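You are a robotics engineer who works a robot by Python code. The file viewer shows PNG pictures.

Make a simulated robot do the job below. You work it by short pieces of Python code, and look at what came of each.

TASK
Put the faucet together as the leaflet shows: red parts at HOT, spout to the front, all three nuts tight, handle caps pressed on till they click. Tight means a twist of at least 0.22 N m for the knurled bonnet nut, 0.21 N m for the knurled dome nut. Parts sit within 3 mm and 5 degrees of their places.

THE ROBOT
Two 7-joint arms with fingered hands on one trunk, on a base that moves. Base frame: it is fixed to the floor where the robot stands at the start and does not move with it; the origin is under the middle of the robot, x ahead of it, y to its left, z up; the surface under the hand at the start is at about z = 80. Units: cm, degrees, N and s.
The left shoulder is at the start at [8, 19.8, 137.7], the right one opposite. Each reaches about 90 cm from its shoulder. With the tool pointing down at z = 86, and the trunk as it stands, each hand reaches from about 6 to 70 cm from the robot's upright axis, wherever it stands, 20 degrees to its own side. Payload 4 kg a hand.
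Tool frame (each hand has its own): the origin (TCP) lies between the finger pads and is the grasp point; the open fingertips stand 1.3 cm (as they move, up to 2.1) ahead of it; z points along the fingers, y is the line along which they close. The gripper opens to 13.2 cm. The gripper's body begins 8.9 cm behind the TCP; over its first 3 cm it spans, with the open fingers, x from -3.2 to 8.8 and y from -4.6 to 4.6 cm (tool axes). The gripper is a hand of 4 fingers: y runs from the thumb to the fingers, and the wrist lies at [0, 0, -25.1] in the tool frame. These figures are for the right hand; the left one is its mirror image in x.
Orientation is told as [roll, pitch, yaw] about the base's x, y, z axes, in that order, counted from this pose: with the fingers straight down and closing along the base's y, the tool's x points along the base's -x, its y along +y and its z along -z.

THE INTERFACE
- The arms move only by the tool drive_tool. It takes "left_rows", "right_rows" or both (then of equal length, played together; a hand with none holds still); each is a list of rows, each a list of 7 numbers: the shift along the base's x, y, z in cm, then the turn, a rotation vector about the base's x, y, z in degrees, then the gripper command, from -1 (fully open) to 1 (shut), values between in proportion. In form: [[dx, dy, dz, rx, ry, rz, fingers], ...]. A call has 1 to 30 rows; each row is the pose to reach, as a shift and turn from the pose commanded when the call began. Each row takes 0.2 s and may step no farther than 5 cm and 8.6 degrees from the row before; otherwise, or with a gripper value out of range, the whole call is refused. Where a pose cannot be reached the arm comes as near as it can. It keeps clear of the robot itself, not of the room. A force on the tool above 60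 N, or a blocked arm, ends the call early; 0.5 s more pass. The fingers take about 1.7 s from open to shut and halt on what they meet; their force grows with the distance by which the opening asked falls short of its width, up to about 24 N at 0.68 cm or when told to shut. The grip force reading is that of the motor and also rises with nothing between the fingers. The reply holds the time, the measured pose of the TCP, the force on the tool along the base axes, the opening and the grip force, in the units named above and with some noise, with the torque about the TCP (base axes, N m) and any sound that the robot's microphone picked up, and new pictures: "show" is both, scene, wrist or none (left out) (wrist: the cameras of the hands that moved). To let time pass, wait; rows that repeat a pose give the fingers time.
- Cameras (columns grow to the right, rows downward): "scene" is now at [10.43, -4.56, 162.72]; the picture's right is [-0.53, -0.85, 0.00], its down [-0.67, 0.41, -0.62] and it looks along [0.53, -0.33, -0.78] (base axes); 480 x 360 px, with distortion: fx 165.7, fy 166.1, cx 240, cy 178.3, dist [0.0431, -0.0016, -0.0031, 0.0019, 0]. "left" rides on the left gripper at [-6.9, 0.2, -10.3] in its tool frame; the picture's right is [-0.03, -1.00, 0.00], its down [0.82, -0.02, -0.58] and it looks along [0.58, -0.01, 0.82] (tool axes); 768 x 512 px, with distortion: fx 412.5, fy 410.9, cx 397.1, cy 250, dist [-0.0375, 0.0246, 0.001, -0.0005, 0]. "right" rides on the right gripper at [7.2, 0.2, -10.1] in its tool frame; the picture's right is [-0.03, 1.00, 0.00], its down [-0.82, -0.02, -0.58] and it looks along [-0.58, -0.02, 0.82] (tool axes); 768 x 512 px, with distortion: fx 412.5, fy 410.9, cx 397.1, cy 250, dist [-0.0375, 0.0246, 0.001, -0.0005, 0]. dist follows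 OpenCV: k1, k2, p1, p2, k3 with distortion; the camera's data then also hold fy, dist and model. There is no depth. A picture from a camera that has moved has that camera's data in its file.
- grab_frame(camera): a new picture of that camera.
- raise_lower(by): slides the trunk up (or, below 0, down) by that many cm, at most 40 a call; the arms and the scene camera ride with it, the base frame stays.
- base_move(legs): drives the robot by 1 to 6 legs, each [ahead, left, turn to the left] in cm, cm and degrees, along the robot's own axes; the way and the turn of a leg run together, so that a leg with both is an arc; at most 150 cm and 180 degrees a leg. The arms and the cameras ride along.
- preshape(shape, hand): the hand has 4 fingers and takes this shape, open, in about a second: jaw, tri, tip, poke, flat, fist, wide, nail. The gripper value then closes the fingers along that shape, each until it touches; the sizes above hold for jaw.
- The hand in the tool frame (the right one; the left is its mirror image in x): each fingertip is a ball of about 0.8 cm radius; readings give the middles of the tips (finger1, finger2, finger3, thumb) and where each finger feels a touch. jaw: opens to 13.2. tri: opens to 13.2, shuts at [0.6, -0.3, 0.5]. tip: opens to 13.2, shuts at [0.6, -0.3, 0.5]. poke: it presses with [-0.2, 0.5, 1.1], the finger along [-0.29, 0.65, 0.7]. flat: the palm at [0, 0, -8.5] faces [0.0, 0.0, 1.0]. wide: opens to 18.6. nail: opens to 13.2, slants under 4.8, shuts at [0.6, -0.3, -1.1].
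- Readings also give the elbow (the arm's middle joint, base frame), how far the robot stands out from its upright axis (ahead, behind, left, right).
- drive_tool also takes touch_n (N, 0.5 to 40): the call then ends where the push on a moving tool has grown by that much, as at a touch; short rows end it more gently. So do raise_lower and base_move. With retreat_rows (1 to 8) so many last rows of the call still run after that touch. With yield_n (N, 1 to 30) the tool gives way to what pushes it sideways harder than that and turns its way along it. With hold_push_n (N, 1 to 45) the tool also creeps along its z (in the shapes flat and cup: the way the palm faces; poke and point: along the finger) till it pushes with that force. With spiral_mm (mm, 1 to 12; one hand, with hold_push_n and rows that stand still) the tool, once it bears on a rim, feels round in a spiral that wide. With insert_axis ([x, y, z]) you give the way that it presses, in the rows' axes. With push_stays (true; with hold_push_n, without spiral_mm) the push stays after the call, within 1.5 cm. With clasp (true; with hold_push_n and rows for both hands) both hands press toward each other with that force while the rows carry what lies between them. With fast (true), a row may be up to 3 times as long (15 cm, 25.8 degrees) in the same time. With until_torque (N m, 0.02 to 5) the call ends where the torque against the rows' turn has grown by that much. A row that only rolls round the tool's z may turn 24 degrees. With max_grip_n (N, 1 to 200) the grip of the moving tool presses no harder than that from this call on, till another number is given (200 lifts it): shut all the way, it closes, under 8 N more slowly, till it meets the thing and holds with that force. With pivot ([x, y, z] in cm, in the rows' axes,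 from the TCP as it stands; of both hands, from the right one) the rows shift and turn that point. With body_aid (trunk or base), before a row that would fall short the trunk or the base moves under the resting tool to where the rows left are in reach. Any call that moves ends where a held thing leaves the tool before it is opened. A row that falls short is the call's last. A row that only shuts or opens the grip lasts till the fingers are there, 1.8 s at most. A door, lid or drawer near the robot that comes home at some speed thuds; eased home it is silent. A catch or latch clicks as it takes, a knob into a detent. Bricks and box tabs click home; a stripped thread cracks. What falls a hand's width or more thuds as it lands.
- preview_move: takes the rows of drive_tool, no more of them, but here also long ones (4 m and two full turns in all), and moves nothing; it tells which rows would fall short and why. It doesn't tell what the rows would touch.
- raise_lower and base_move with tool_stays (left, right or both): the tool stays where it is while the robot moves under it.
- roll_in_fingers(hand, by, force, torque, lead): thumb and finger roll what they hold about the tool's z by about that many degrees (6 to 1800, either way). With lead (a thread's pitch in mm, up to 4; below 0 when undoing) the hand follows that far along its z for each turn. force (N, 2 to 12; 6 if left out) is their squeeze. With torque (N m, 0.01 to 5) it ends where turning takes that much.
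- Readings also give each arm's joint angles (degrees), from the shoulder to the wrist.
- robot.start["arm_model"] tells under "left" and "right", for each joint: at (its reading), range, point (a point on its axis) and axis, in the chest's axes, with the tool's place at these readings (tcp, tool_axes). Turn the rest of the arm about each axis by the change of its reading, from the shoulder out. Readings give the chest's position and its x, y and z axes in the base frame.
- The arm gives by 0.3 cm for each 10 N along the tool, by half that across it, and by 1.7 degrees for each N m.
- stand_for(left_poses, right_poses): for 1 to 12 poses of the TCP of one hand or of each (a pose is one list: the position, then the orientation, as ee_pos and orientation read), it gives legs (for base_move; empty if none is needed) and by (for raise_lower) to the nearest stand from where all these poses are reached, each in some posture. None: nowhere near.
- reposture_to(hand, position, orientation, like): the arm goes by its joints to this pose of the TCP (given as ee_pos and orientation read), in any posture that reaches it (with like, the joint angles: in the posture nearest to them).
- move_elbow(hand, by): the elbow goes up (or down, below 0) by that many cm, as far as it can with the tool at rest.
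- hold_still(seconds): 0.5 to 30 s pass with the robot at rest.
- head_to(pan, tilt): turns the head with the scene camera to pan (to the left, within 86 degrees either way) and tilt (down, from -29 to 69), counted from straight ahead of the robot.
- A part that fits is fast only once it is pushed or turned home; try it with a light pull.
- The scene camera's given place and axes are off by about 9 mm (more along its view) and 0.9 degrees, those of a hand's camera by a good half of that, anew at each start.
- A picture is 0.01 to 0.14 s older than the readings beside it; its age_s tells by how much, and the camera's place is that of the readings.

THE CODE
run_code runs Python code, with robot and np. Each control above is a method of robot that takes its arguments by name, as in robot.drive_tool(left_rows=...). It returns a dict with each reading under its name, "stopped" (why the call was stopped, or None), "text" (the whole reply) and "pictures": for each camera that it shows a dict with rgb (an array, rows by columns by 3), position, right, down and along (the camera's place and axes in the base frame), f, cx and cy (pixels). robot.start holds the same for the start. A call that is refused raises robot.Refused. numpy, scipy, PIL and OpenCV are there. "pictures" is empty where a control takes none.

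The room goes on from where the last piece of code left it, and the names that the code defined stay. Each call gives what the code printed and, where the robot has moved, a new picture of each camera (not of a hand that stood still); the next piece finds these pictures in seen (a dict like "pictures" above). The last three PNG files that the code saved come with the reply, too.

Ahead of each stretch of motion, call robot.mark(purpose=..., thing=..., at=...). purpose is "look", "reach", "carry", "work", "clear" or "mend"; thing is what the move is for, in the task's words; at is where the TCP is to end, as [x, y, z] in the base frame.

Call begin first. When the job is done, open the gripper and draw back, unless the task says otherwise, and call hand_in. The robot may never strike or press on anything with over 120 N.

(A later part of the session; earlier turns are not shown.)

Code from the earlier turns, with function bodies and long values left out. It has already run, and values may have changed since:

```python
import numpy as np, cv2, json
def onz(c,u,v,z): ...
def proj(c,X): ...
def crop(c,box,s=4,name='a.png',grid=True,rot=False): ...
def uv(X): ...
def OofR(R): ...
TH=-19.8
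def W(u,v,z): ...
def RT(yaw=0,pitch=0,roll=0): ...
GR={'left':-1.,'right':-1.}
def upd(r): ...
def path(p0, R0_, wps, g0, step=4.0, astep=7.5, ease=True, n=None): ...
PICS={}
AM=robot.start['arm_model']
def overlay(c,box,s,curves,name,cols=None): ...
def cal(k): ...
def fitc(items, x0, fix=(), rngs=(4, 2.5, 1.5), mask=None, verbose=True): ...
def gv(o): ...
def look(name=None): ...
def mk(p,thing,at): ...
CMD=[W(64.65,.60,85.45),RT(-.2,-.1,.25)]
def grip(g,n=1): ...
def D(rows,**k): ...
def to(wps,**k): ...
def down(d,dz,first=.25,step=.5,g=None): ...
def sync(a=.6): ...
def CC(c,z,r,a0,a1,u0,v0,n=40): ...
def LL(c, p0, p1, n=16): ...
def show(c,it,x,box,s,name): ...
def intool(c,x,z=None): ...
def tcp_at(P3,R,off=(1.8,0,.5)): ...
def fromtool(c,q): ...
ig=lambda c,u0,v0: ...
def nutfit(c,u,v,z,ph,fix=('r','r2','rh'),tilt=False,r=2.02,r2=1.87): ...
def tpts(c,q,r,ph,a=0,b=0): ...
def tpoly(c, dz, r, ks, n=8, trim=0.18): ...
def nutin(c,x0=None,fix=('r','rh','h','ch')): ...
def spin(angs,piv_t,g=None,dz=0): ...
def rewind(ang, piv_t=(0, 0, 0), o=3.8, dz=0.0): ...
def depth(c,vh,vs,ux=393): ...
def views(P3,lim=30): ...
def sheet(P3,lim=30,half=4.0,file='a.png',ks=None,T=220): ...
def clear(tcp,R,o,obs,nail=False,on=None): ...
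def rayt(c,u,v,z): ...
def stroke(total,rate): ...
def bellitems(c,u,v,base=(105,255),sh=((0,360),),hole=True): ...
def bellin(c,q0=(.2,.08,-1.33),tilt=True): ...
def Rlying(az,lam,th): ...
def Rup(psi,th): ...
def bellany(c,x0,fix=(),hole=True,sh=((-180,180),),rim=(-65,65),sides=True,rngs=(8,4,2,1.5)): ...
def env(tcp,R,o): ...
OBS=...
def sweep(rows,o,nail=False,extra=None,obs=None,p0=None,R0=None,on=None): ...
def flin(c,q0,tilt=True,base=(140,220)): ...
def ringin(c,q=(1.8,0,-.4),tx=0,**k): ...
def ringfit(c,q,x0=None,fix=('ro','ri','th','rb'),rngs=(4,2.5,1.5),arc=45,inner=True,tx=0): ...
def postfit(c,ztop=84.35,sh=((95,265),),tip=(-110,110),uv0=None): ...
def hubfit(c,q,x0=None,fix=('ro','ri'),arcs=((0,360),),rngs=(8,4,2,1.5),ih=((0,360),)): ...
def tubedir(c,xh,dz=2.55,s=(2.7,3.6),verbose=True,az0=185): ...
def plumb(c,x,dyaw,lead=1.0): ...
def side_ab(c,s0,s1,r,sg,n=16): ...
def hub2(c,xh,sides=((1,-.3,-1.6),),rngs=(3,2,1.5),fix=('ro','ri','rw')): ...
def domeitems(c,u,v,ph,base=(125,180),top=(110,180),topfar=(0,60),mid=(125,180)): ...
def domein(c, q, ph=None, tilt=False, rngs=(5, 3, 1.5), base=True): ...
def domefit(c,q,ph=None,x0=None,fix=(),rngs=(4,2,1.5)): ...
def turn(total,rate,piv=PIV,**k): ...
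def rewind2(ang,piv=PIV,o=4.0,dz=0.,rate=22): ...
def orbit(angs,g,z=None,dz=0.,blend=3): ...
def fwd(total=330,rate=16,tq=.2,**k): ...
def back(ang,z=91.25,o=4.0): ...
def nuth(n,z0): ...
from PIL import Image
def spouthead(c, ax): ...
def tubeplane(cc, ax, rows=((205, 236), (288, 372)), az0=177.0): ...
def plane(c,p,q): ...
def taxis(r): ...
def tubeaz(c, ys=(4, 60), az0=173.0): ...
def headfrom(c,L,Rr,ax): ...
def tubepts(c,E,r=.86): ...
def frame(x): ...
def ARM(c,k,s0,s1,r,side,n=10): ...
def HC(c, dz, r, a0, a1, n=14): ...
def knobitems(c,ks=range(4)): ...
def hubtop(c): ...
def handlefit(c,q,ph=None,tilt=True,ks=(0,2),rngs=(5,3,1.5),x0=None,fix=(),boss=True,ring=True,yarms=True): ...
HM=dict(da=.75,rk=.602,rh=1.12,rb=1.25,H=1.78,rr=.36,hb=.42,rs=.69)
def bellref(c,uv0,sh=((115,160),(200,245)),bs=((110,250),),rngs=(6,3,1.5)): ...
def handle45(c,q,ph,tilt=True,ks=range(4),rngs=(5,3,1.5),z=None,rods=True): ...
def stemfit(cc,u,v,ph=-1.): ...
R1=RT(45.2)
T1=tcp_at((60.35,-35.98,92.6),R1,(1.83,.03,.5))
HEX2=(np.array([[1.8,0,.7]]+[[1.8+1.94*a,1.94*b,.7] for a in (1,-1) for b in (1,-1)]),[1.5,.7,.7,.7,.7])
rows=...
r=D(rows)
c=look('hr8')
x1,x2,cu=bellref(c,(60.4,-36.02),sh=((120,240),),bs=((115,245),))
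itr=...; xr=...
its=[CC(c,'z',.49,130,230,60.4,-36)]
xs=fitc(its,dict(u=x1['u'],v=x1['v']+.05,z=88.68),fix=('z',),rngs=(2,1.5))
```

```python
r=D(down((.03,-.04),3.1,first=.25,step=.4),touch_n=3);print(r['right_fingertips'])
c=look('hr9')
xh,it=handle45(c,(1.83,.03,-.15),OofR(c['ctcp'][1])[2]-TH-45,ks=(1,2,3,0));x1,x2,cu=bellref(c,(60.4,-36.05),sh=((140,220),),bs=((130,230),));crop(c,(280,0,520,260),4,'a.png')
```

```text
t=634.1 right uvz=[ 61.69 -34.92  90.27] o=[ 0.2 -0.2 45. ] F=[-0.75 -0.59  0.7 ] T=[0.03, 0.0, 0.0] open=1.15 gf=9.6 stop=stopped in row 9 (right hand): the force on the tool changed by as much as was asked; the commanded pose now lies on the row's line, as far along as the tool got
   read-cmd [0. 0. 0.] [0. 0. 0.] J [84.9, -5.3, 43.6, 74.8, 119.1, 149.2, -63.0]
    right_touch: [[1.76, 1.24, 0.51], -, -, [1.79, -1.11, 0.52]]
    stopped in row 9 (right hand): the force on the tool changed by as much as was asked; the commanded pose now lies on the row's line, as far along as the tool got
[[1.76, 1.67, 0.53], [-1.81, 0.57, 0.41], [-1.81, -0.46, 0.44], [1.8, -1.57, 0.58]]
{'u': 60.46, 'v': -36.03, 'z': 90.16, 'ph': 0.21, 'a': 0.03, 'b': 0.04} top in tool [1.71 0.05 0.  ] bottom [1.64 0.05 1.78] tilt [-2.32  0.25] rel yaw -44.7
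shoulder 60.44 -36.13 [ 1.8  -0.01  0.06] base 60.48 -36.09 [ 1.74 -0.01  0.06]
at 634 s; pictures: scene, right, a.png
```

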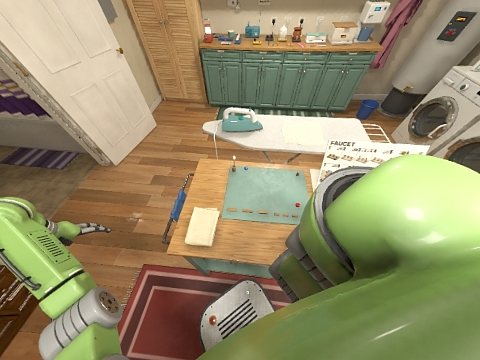

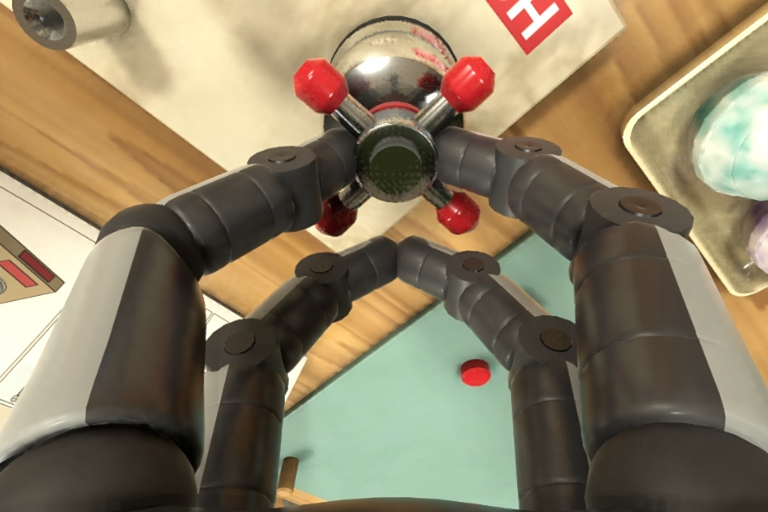

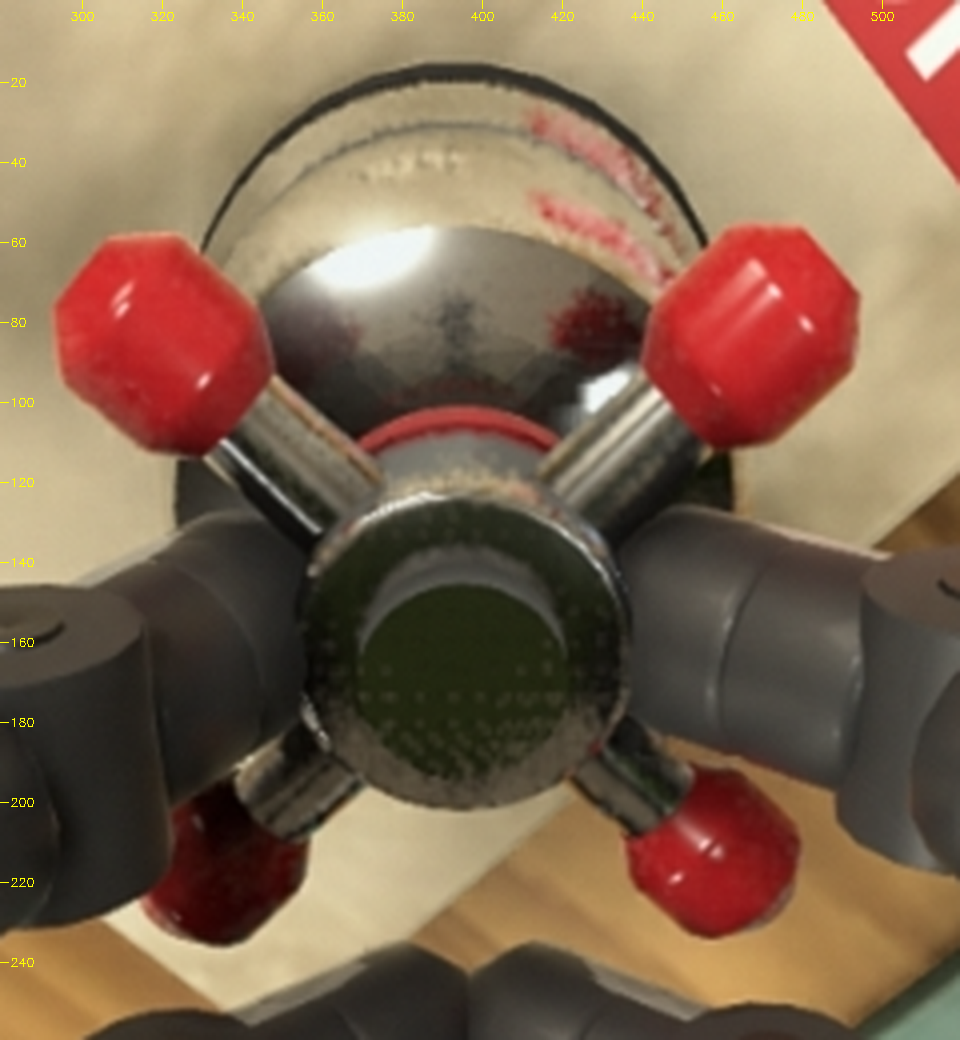

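```python
print(views((70.85,-17.3,81.4),24));print(views((93.5,11.3,81.4),30))
sheet((70.85,-17.3,81.4),22,1.8,'a.png',T=250)
sheet((93.5,11.3,81.4),28,1.8,'b.png',T=250)
```

```text
[('rc2', array([170., 174.]), np.float64(22.2), 53), ('rc3', array([124., 194.]), np.float64(18.6), 48), ('rc4', array([125., 193.]), np.float64(18.6), 48), ('x1', array([502., 165.]), np.float64(18.5), 63), ('x2', array([539., 229.]), np.float64(14.1), 53), ('x3', array([554., 266.]), np.float64(12.6), 48), ('x4', array([563., 267.]), np.float64(12.4), 47), ('x5', array([536., 218.]), np.float64(14.1), 54), ('be1', array([531., 142.]), np.float64(20.1), 63), ('be2', array([569., 183.]), np.float64(16.1), 56), ('be11', array([425., 363.]), np.float64(22.9), 35), ('be12', array([426., 413.]), np.float64(21.3), 30), ('be17', array([573., 246.]), np.float64(20.1), 49), ('hb1', array([241., 257.]), np.float64(21.6), 49), ('hb2', array([201., 336.]), np.float64(18.1), 38), ('hb3', array([199., 332.]), np.float64(18.1), 38), ('hr4', array([ 95., 174.]), np.float64(23.4), 47)]
[('w2', array([615., 438.]), np.float64(28.0), 27), ('w6', array([627., 454.]), np.float64(27.3), 25), ('w7', array([626., 454.]), np.float64(27.3), 25), ('nb3', array([360., 342.]), np.float64(23.6), 42), ('nb4', array([356., 412.]), np.float64(21.2), 33), ('be6', array([329., 223.]), np.float64(21.5), 57), ('be7', array([316., 279.]), np.float64(17.5), 49), ('be13', array([ 54., 206.]), np.float64(25.0), 32), ('be14', array([ 54., 206.]), np.float64(25.0), 32), ('hr1', array([549., 343.]), np.float64(25.4), 39), ('hr2', array([580., 419.]), np.float64(22.5), 29), ('hr3', array([580., 420.]), np.float64(22.5), 30), ('hr7', array([499., 471.]), np.float64(29.7), 26)]
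at 634 s; pictures: a.png, b.png
```

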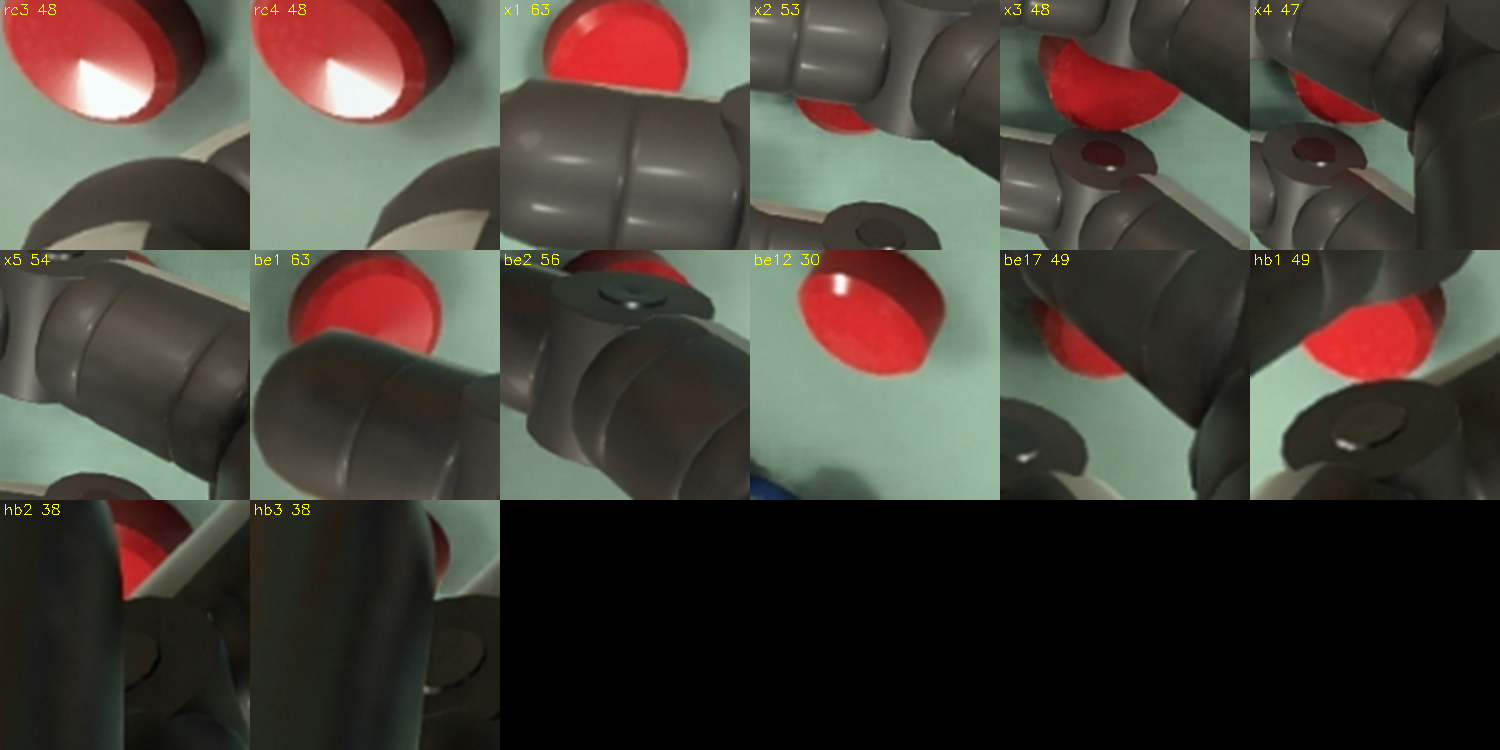

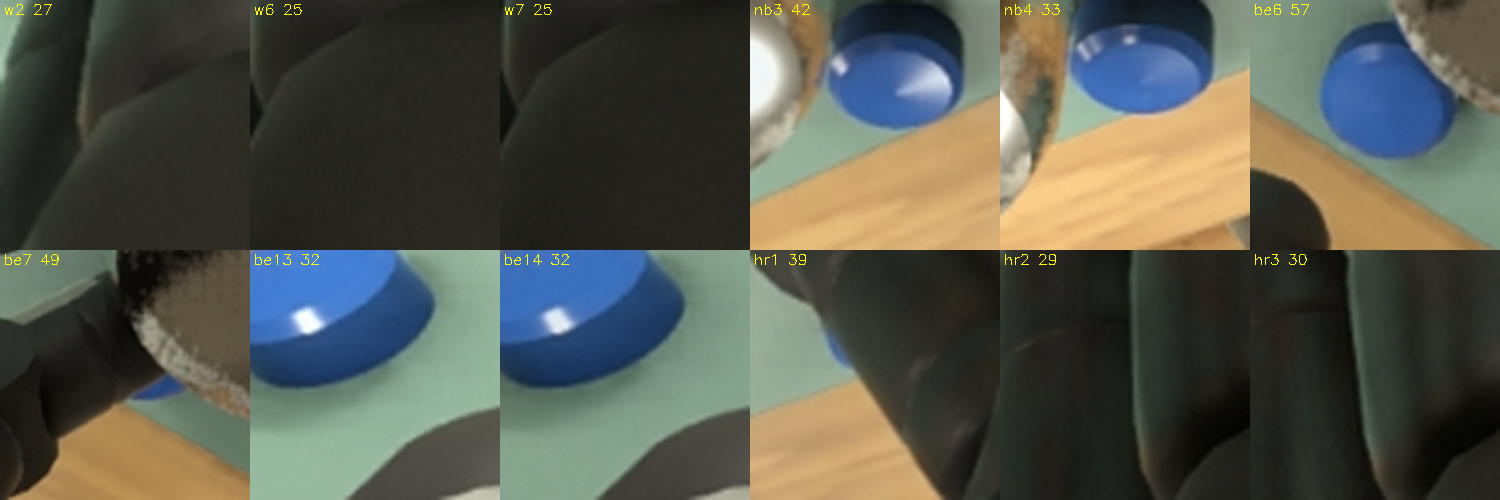

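```python
def capitems(c,u,v,base=True,far=True):
    it=[CC(c,'z','r',110,250,u,v)]
    if far: it+=[CC(c,'z+ch','r2',-60,60,u,v)]
    if base: it+=[CC(c,'z-hw','r',110,250,u,v)]
    return it
CM=dict(r=1.1,hw=.8,ch=.13,r2=.93)
for n,(u,v) in (('rc3',(70.85,-17.3)),('hr4',(70.85,-17.3)),('be12',(70.85,-17.3)),('nb3',(93.5,11.3)),('nb4',(93.5,11.3)),('hr7',(93.5,11.3)),('be13',(93.5,11.3))):
    cc=cal(n);rgb=cc['rgb'].astype(int);p0=proj(cc,W(u,v,81.4));m=(rgb[...,0]-rgb[...,1]>40)&(rgb[...,1]<110) if u<80 else (rgb[...,2]-rgb[...,0]>30)&(rgb[...,2]-rgb[...,1]>10)
    yy,xx=np.nonzero(m);k=np.hypot(xx-p0[0],yy-p0[1])<45;P=uv(onz(cc,xx[k].mean(),yy[k].mean(),81.4))
    it=[CC(cc,80.88,'r',110,250,*P[:2]),CC(cc,'z','r',110,250,*P[:2]),CC(cc,'z','r',-85,-50,*P[:2]),CC(cc,'z','r',50,85,*P[:2])]
    x=fitc(it,dict(u=P[0],v=P[1],z=81.68,r=1.1),rngs=(4,2,1.5),verbose=False);print(n,P,{k:round(v_,2) for k,v_ in x.items()})
    if n in('rc3','be13'):
        q=proj(cc,W(x['u'],x['v'],81.4));show(cc,it,x,(max(0,int(q[0]-55)),int(q[1]-45),int(q[0]+55),int(q[1]+45)),9,'a.png' if n=='rc3' else 'b.png')
```

```text
rc3 [ 70.83 -17.78  81.4 ] {'u': 70.93, 'v': -17.75, 'z': 81.71, 'r': 1.13}
hr4 [ 70.76 -17.49  81.4 ] {'u': 70.8, 'v': -17.55, 'z': 81.65, 'r': 1.09}
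be12 [ 70.91 -17.48  81.4 ] {'u': 70.9, 'v': -17.34, 'z': 81.66, 'r': 1.08}
nb3 [93.87 11.53 81.4 ] {'u': 93.74, 'v': 11.69, 'z': 81.67, 'r': 1.09}
nb4 [93.6  11.55 81.4 ] {'u': 93.47, 'v': 11.75, 'z': 81.67, 'r': 1.09}
hr7 [93.43 11.52 81.4 ] {'u': 93.58, 'v': 11.61, 'z': 81.66, 'r': 1.05}
be13 [93.41 11.85 81.4 ] {'u': 93.57, 'v': 11.93, 'z': 81.66, 'r': 1.07}
at 634 s; pictures: a.png, b.png
```

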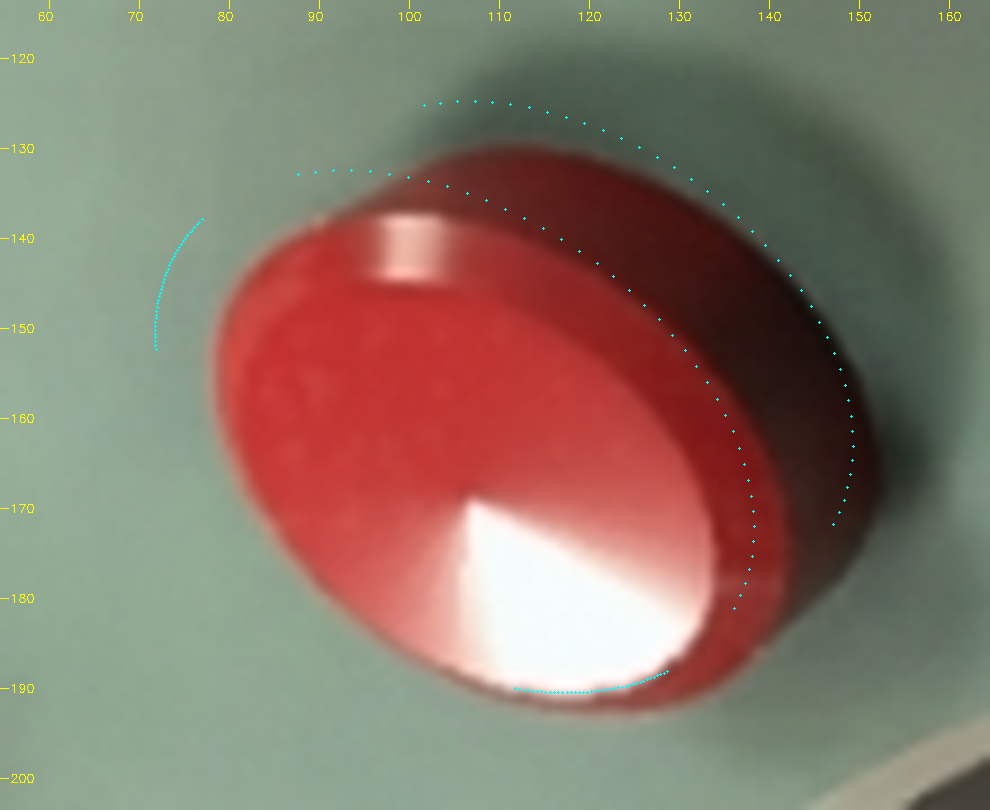

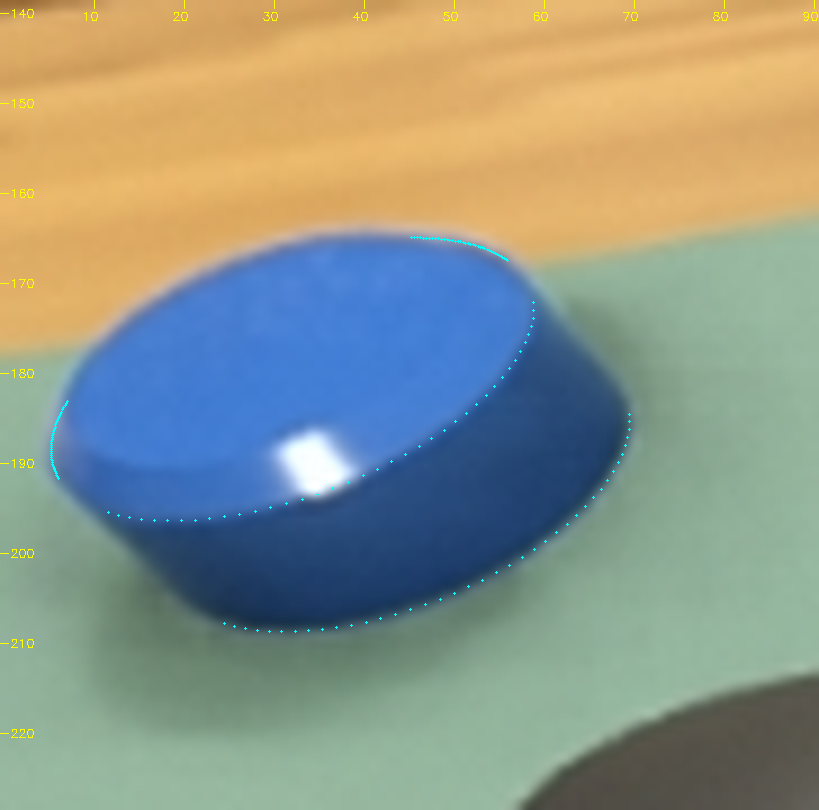

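```python
ims=[np.array(Image.fromarray(PICS[n]['rgb']).crop((280,90,510,320)).resize((460,460),Image.LANCZOS)) for n in ('gr2','gr3','gr7','gr8','x3','x4')]
Image.fromarray(np.vstack([np.hstack(ims[:3]),np.hstack(ims[3:])])).save('a.png')
for n in ('gr2','gr3','gr7','gr8','x3','x4'): cc=cal(n);print(n,uv(cc['ctcp'][0]),OofR(cc['ctcp'][1]))
print(AM['right']['range'])
```

```text
gr2 [78.9  -6.43 82.18] [  0.01   0.05 -20.45]
gr3 [79.24 -6.18 82.6 ] [  0.04  -0.11 -20.48]
gr7 [ 91.72 -11.82  82.66] [ 0.22  0.02 69.87]
gr8 [ 60.08 -44.29  91.09] [ 0.14 -0.44 70.41]
x3 [ 73.45 -21.1   80.63] [ 0.01 -0.27 15.82]
x4 [ 73.66 -21.11  80.37] [-0.07 -0.08 15.89]
[[-107.0, 107.0], [-66.0, 124.0], [-26.0, 95.0], [2.0, 147.0], [-164.0, 164.0], [-164.0, 164.0], [-172.0, 172.0]]
at 634 s; pictures: a.png
```

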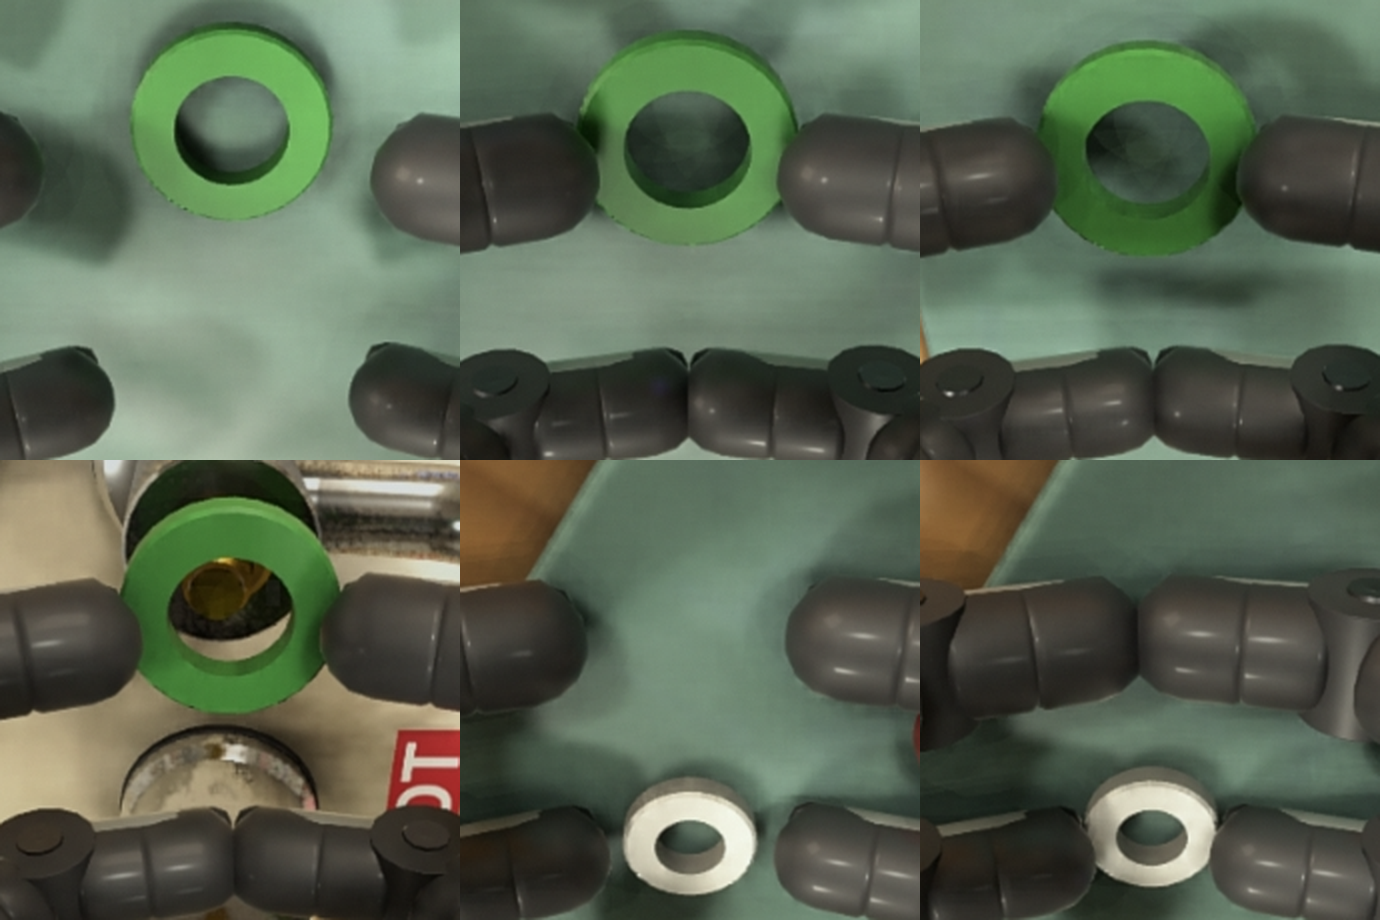

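```python
sync(1);OBS.pop('hots');OBS['hr']=(60.4,-36.05,1.25,90.9)
RC=np.array([70.85,-17.45]);R1=RT(45);T1=tcp_at((RC[0],RC[1],84.5),R1,(1.8,0,0));g=gv(2.9)
rows=[[0,0,0,0,0,0,g],[*map(float,W(.06,.06,.8)),0,0,0,g],[*map(float,W(.06,.06,2.2)),0,0,0,g]];GR['right']=g
p0=CMD[0]+np.array(rows[-1][:3])
more=path(p0,CMD[1],[(W(64,-31.5,93),R1,g),(W(69.5,-21,88),R1,g),(W(*T1)+[0,0,1],R1,g),(W(*T1),R1,g)],g,step=4,ease=True)
rows+=[[*map(float,np.array(m[:3])+rows[2][:3]),*m[3:]] for m in more]
print(len(rows),robot.preview_move(right_rows=rows)['text']);print(sweep(rows,2.9))
mk('reach','red handle cap',W(T1[0],T1[1],80.6))
r=D(rows)
r=upd(robot.preshape(shape='nail',hand='right'));GR['right']=-1;print(r['right_fingertips'])
c=look('cr1');crop(c,(320,50,470,200),6,'a.png')
```

```text
11 every row is in reach
right fingertips at the last pose, as now bent (base frame): [[60.0, -38.8, 84.0], [63.7, -38.2, 84.1], [64.2, -39.2, 84.1], [61.4, -41.8, 84.0]]
{'hot': (1.14, 0), 'rcap': (1.53, 10), 'hr': (0.07, 0), 'floor': (2.3, 10)}
t=637.6 right uvz=[ 72.11 -16.25  84.5 ] o=[ 0.1  0.2 44.9] F=[ 0.73 -0.27 -0.6 ] T=[0.02, 0.04, -0.01] open=3.01 gf=0.0 stop=None
   read-cmd [-0.02 -0.07  0.  ] [ 0.1  0.2 -0.1] J [54.2, -3.5, 31.0, 78.4, 130.1, 134.3, -21.1]
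[[1.74, 7.32, 0.6], [-1.84, 7.2, 0.48], [-1.9, -7.31, 0.62], [1.84, -7.31, 0.66]]
at 639 s; pictures: scene, right, a.png
```

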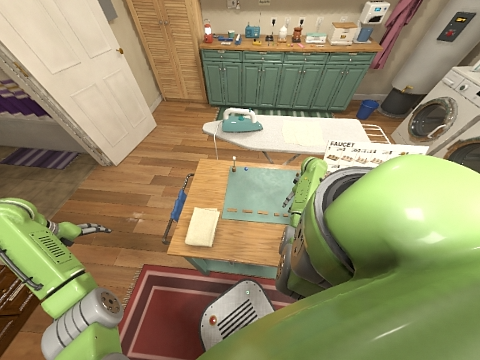

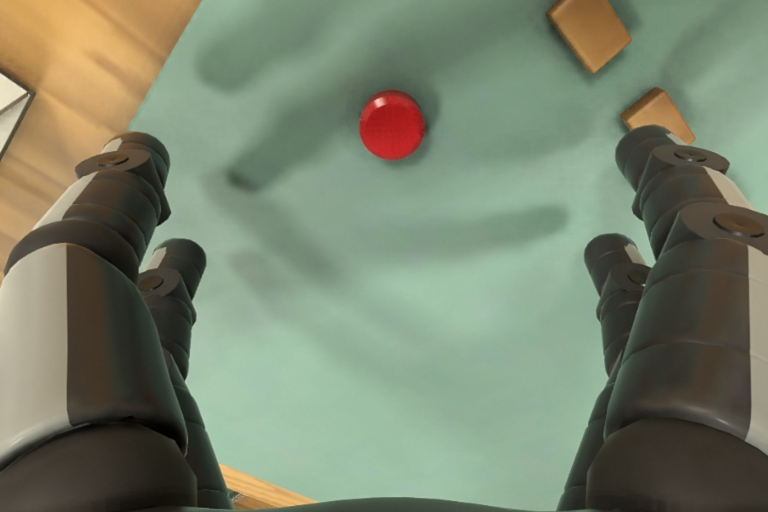

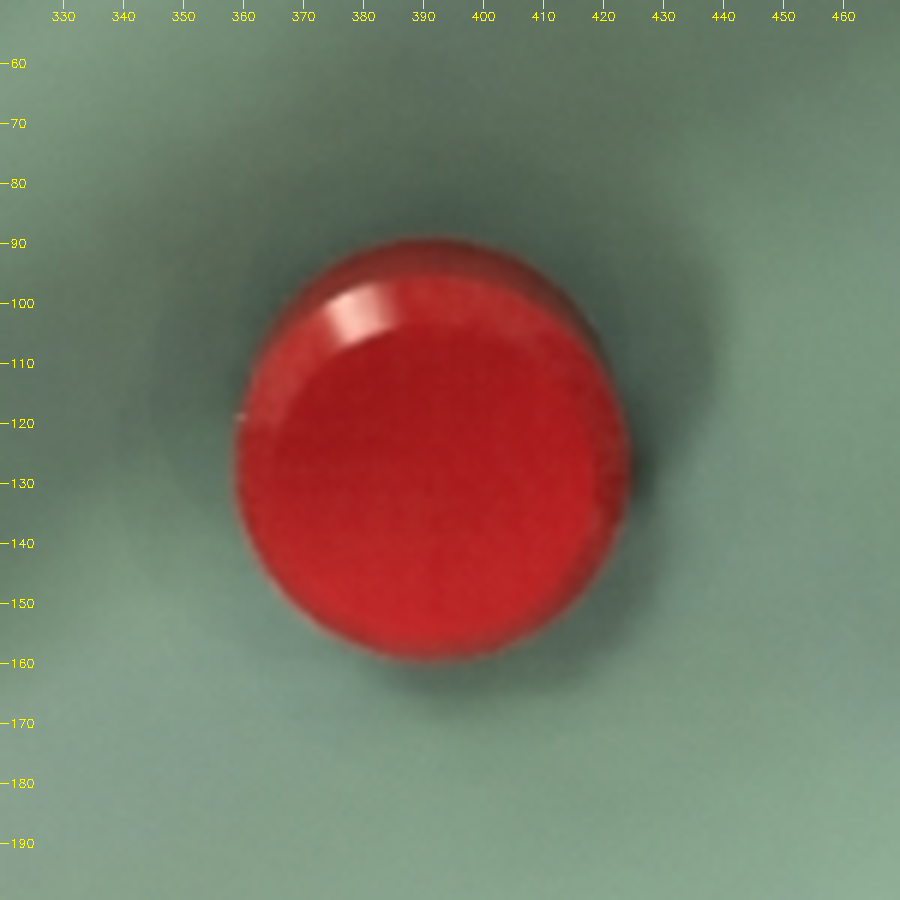

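```python
def capfit(c,q,z=None,tilt=False,held=False,rngs=(5,3,1.5),free=()):
    P=fromtool(c,q);u,v=P[:2]
    it=[CC(c,'z-hw','r',125,235,u,v),CC(c,'z','r',125,235,u,v),CC(c,'z','r',-50,50,u,v),CC(c,'z+ch','r2',125,235,u,v)]
    if not held: it+=[CC(c,'z','r',55,85,u,v),CC(c,'z','r',-85,-55,u,v)]
    x=dict(u=u,v=v,z=P[2] if z is None else z,**CM)
    if tilt: x.update(a=0,b=0)
    x=fitc(it,x,fix=tuple(k for k in CM if k not in free)+(() if z is None else ('z',)),rngs=rngs,verbose=False)
    R=c['ctcp'][1];nt=R.T@W(-x.get('a',0),-x.get('b',0),1)
    print({k:round(x[k],3) for k in x if k not in CM or k in free},'shoulder in tool',intool(c,x),'bottom',intool(c,x)-x['hw']*nt,'tilt',np.degrees(np.arctan2(-nt[:2],-nt[2])))
    return x,it
CM=dict(r=1.08,hw=.78,ch=.17,r2=.88)
x,it=capfit(c,rayt(c,391.5,127.5,2.85),z=81.66,free=('r','ch','r2'));show(c,it,x,(340,75,445,175),8,'a.png')
CM.update({k:x[k] for k in CM})
q=intool(c,x);d=uv(c['ctcp'][1]@(np.array([q[0]-1.82,q[1]-.02,0])));print(d)
g=gv(3.2)
zs=[.2,.5,.9,1.3,1.7,2.1,2.5,2.9,3.3,3.6,3.9,4.2]
rows=[[*map(float,W(d[0],d[1],-z)),0,0,0,g] for z in zs]
r=D(rows,touch_n=2.5);print(r['right_fingertips'])
c=look('cr2');x,it=capfit(c,(1.82,0,c['ctcp'][0][2]-81.66),z=81.66);show(c,it,x,(300,100,490,240),5,'b.png')
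```

```text
{'u': 70.999, 'v': -17.471, 'z': 81.66, 'r': 1.089, 'ch': 0.231, 'r2': 0.898} shoulder in tool [ 1.82 -0.07  2.81] bottom [ 1.82 -0.07  3.59] tilt [0.01 0.03]
[ 0.07 -0.07  0.  ]
t=641.8 right uvz=[ 72.21 -16.23  80.52] o=[ 0.   0.1 45. ] F=[0.31 0.32 1.4 ] T=[0.0, -0.02, -0.02] open=3.19 gf=0.0 stop=stopped in row 12 (right hand): the force on the tool changed by as much as was asked; the commanded pose now lies on the row's line, as far along as the tool got
   read-cmd [0. 0. 0.] [0. 0. 0.] J [54.3, -1.4, 24.7, 76.6, 136.8, 124.1, -14.6]
    right_touch: [-, [-1.87, 2.0, -0.25], [-1.72, -1.93, -0.34], -]
    stopped in row 12 (right hand): the force on the tool changed by as much as was asked; the commanded pose now lies on the row's line, as far along as the tool got
[[1.77, 2.39, -1.1], [-1.75, 2.42, -1.09], [-1.82, -2.4, -1.1], [1.8, -2.45, -1.0]]
{'u': 70.889, 'v': -17.368, 'z': 81.66} shoulder in tool [ 1.78 -0.03 -1.12] bottom [ 1.78 -0.03 -0.34] tilt [0.01 0.06]
at 642 s; pictures: scene, right, a.png, b.png
```

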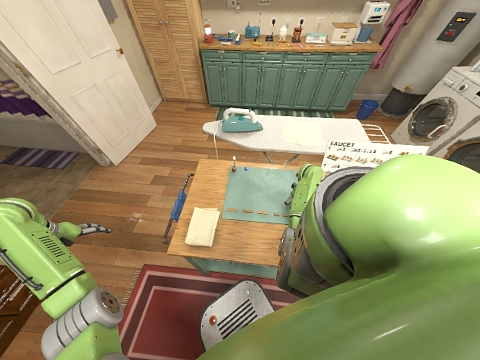

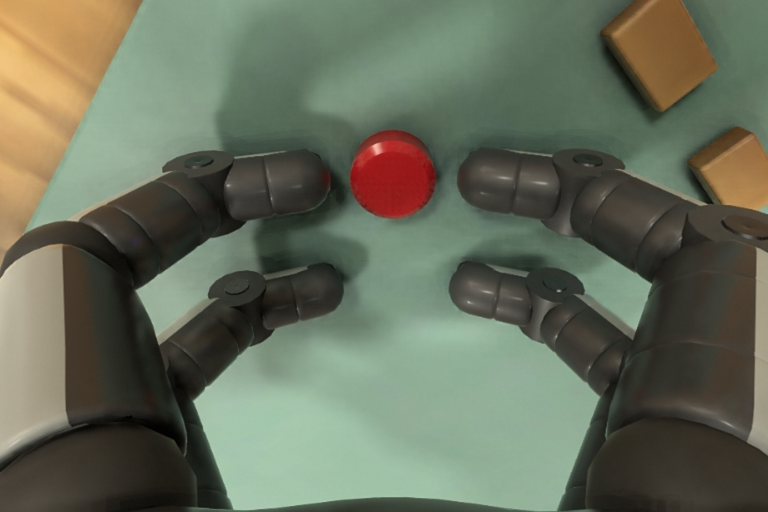

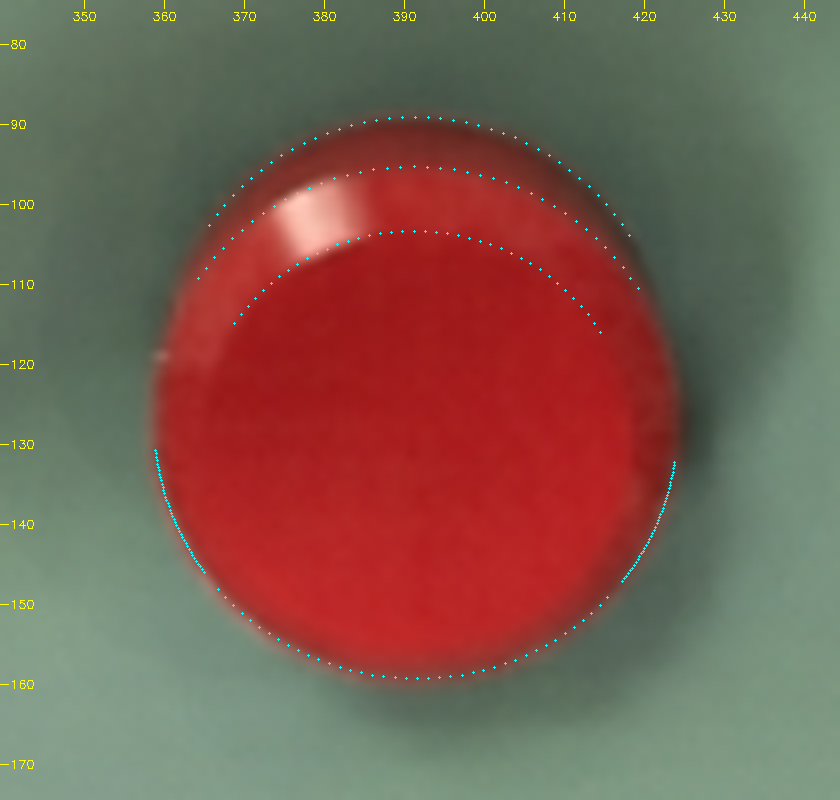

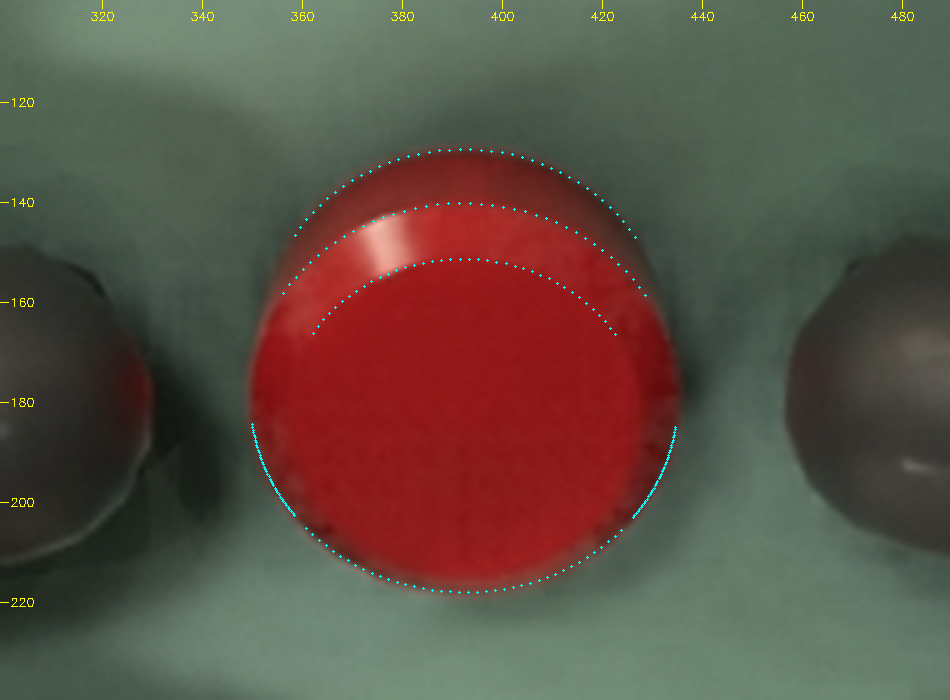

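```python
mk('reach','red handle cap',CMD[0])
r=D(grip(g,1)+grip(1,8),max_grip_n=5,hold_push_n=3);print(r['right_fingertips'])
mk('carry','red handle cap',W(61.7,-34.8,90.5))
r=D([[0,0,z,0,0,0,1.] for z in (.5,1.3,2.1)]);print(r['right_fingertips'])
c=look('cr3');x,it=capfit(c,(1.8,0,-1.12),held=True,tilt=True);show(c,it,x,(300,100,490,240),5,'b.png')
```

```text
t=644.5 right uvz=[ 72.13 -16.14  80.37] o=[ 0.   0.2 45. ] F=[ 0.52 -0.56  2.9 ] T=[-0.05, 0.04, 0.04] open=0.94 gf=4.3 stop=None
   read-cmd [0. 0. 0.] [0. 0. 0.] J [54.2, -1.3, 24.6, 76.5, 136.7, 124.0, -14.5]
    right_touch: [[1.85, 0.93, -1.0], -, -, [1.78, -1.06, -0.95]]
[[1.86, 1.61, -1.05], [-1.86, 0.61, -1.17], [-1.86, -0.64, -1.23], [1.85, -1.69, -1.1]]
t=645.5 right uvz=[ 72.12 -16.13  82.57] o=[ 0.   0.1 45. ] F=[ 0.04 -0.41 -0.1 ] T=[0.01, 0.01, -0.01] open=0.86 gf=5.0 stop=None
   read-cmd [-0.01  0.01  0.1 ] [ 0.  -0.1  0. ] J [54.3, -2.5, 27.6, 77.8, 133.7, 129.0, -17.7]
    right_touch: [[1.84, 1.06, -0.92], -, -, [1.86, -1.09, -0.94]]
[[1.86, 1.61, -1.05], [-1.86, 0.61, -1.17], [-1.86, -0.64, -1.23], [1.85, -1.69, -1.1]]
{'u': 71.0, 'v': -17.412, 'z': 83.718, 'a': -0.007, 'b': 0.007} shoulder in tool [ 1.77 -0.06 -1.11] bottom [ 1.77 -0.06 -0.33] tilt [-0.12  0.56]
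at 646 s; pictures: scene, right, b.png
```

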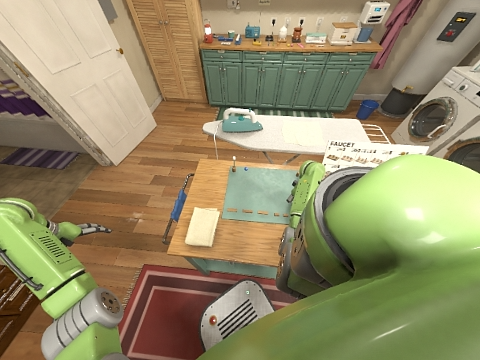

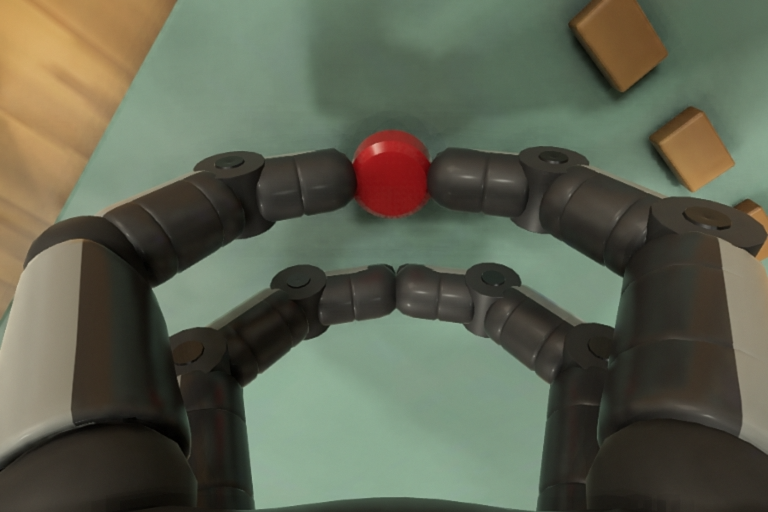

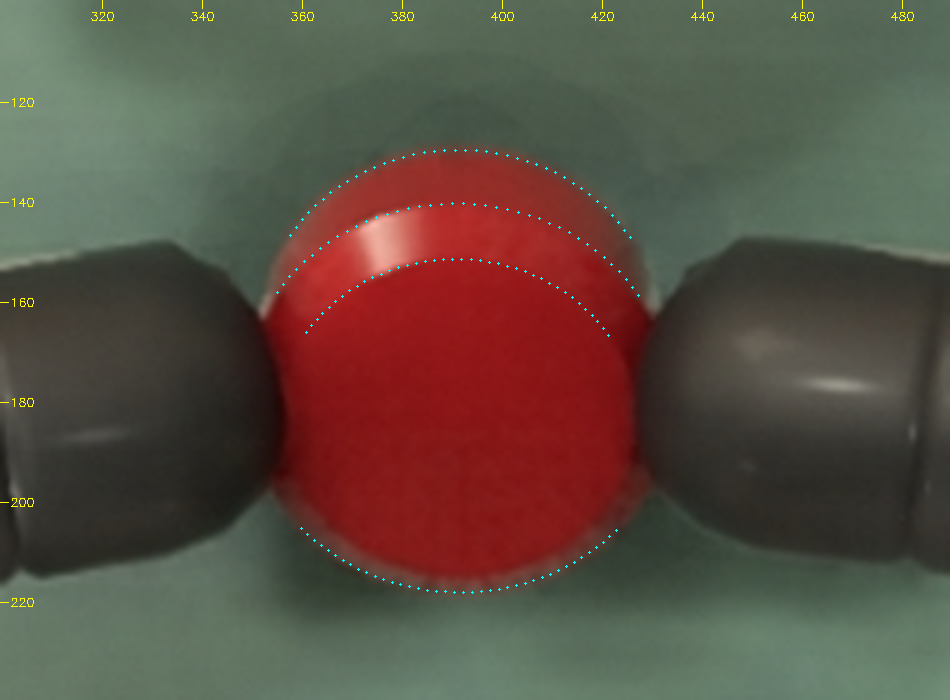

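```python
OBS.pop('rcap');R1=RT(45);T1=tcp_at((60.42,-36.06,92.2),R1,(1.77,-.06,-.33));print(T1)
rows=to([((69,-22,86.5),R1),((65,-29,91.6),R1),((T1[0]+.5,T1[1]+.8,92.7),R1),(T1,R1)],step=2.6)
print(len(rows),robot.preview_move(right_rows=rows)['text']);print(sweep(rows,0,nail=True,on=2,obs={**OBS,'arms':(60.4,-36.05,3.4,90.25)}))
r=D(rows);print(r['right_fingertips'])
c=look('cr4');x,it=capfit(c,(1.77,-.06,-1.11),held=True,tilt=True)
def handleat(c,uv0,ph,ks=range(4),arcs=((130,230),),rngs=(5,3,1.5)):
    it=knobitems(c,ks)+[CC(c,'z',HM['rh'],a,b,*uv0) for a,b in arcs]
    x=fitc(it,dict(u=uv0[0],v=uv0[1],z=90.45,ph=ph,**HM),fix=tuple(HM)+('z',),rngs=rngs,verbose=False);print({k:round(x[k],2) for k in ('u','v','ph')},intool(c,x,90.85));return x,it
xh,it2=handleat(c,(60.42,-36.06),.3,ks=(2,3));overlay(c,(290,40,500,240),5,[proj(c,f(x)) for _,f in it]+[proj(c,f(xh)) for _,f in it2],'a.png')
```

```text
[ 61.63 -34.77  91.87]
11 every row is in reach
right fingertips at the last pose, as now bent (base frame): [[43.9, -52.9, 92.9], [47.6, -52.3, 93.0], [48.1, -53.4, 93.0], [45.3, -55.9, 92.9]]
{'hr': (1.34, 10), 'arms': (1.93, 10)}
t=648.2 right uvz=[ 61.56 -34.75  91.92] o=[ 0.2  0.1 45. ] F=[ 0.98 -0.07  0.6 ] T=[-0.01, -0.01, -0.01] open=0.83 gf=4.6 stop=None
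   read-cmd [-0.07  0.01  0.05] [0.2 0.1 0. ] J [84.8, -8.6, 51.4, 70.3, 118.8, 149.3, -63.1]
    right_touch: [[1.77, 1.08, -0.68], -, -, [1.77, -1.07, -0.73]]
[[1.86, 1.61, -1.05], [-1.86, 0.61, -1.17], [-1.86, -0.64, -1.23], [1.85, -1.69, -1.1]]
{'u': 60.404, 'v': -36.12, 'z': 92.862, 'a': -0.016, 'b': 0.014} shoulder in tool [ 1.77 -0.06 -1.05] bottom [ 1.77 -0.05 -0.27] tilt [0.05 1.15]
{'u': 60.35, 'v': -36.16, 'ph': -0.24} [ 1.83 -0.06  0.97]
at 648 s; pictures: scene, right, a.png
```

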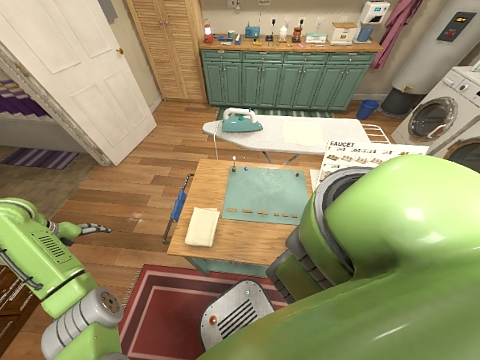

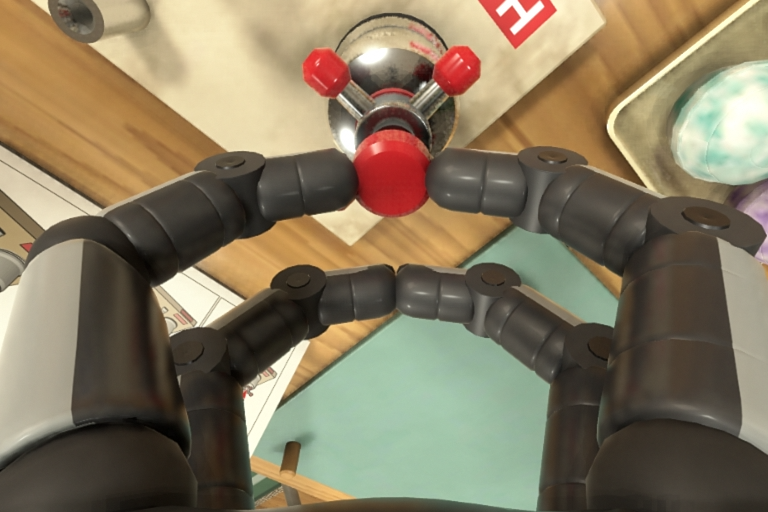

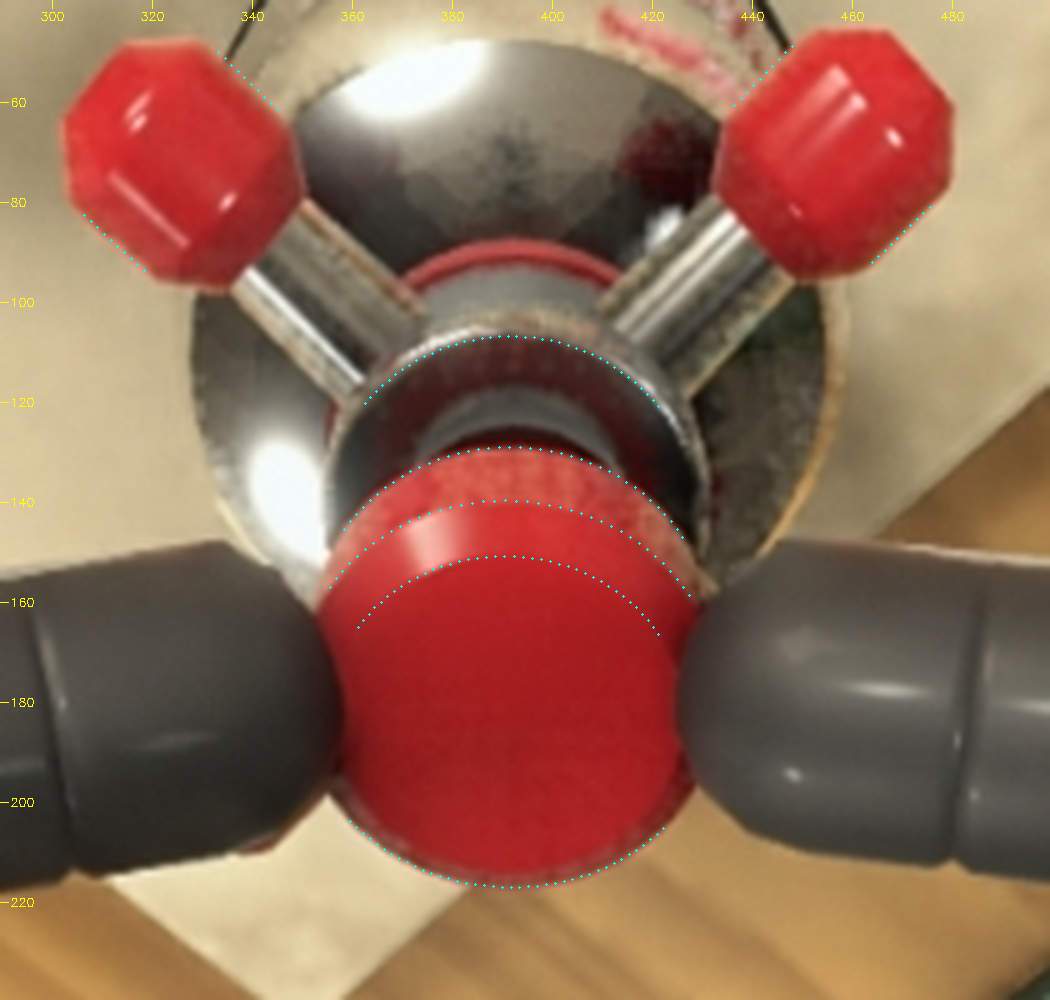

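```python
r=D(down((-.02,-.04),1.9,first=.2,step=.3),touch_n=2.0);print(r['right_fingertips'],r.get('sound'))
c=look('cr5');x,it=capfit(c,(1.77,-.06,-1.05),held=True,tilt=True)
xh,it2=handleat(c,(60.38,-36.13),.3,ks=(2,3),arcs=());overlay(c,(290,40,500,240),5,[proj(c,f(x)) for _,f in it]+[proj(c,f(xh)) for _,f in it2],'a.png')
```

```text
t=650.0 right uvz=[ 61.7  -34.83  90.7 ] o=[ 0.1  0.1 44.9] F=[ 0.06  0.13 -0.3 ] T=[-0.01, 0.01, -0.01] open=0.83 gf=5.6 stop=stopped in row 7 (right hand): the force on the tool changed by as much as was asked; the commanded pose now lies on the row's line, as far along as the tool got
   read-cmd [0. 0. 0.] [0. 0. 0.] J [84.7, -7.5, 47.9, 71.4, 121.3, 146.2, -60.4]
    right_touch: [[1.7, 1.12, -0.65], -, -, [1.85, -1.01, -0.83]]
    stopped in row 7 (right hand): the force on the tool changed by as much as was asked; the commanded pose now lies on the row's line, as far along as the tool got
[[1.86, 1.61, -1.05], [-1.86, 0.61, -1.17], [-1.86, -0.64, -1.23], [1.75, -1.55, -1.1]] None
{'u': 60.552, 'v': -36.069, 'z': 91.683, 'a': -0.042, 'b': -0.01} shoulder in tool [ 1.75 -0.06 -1.04] bottom [ 1.78 -0.04 -0.26] tilt [2.06 1.18]
{'u': 60.42, 'v': -36.01, 'ph': 0.84} [ 1.8   0.08 -0.21]
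at 650 s; pictures: scene, right, a.png
```

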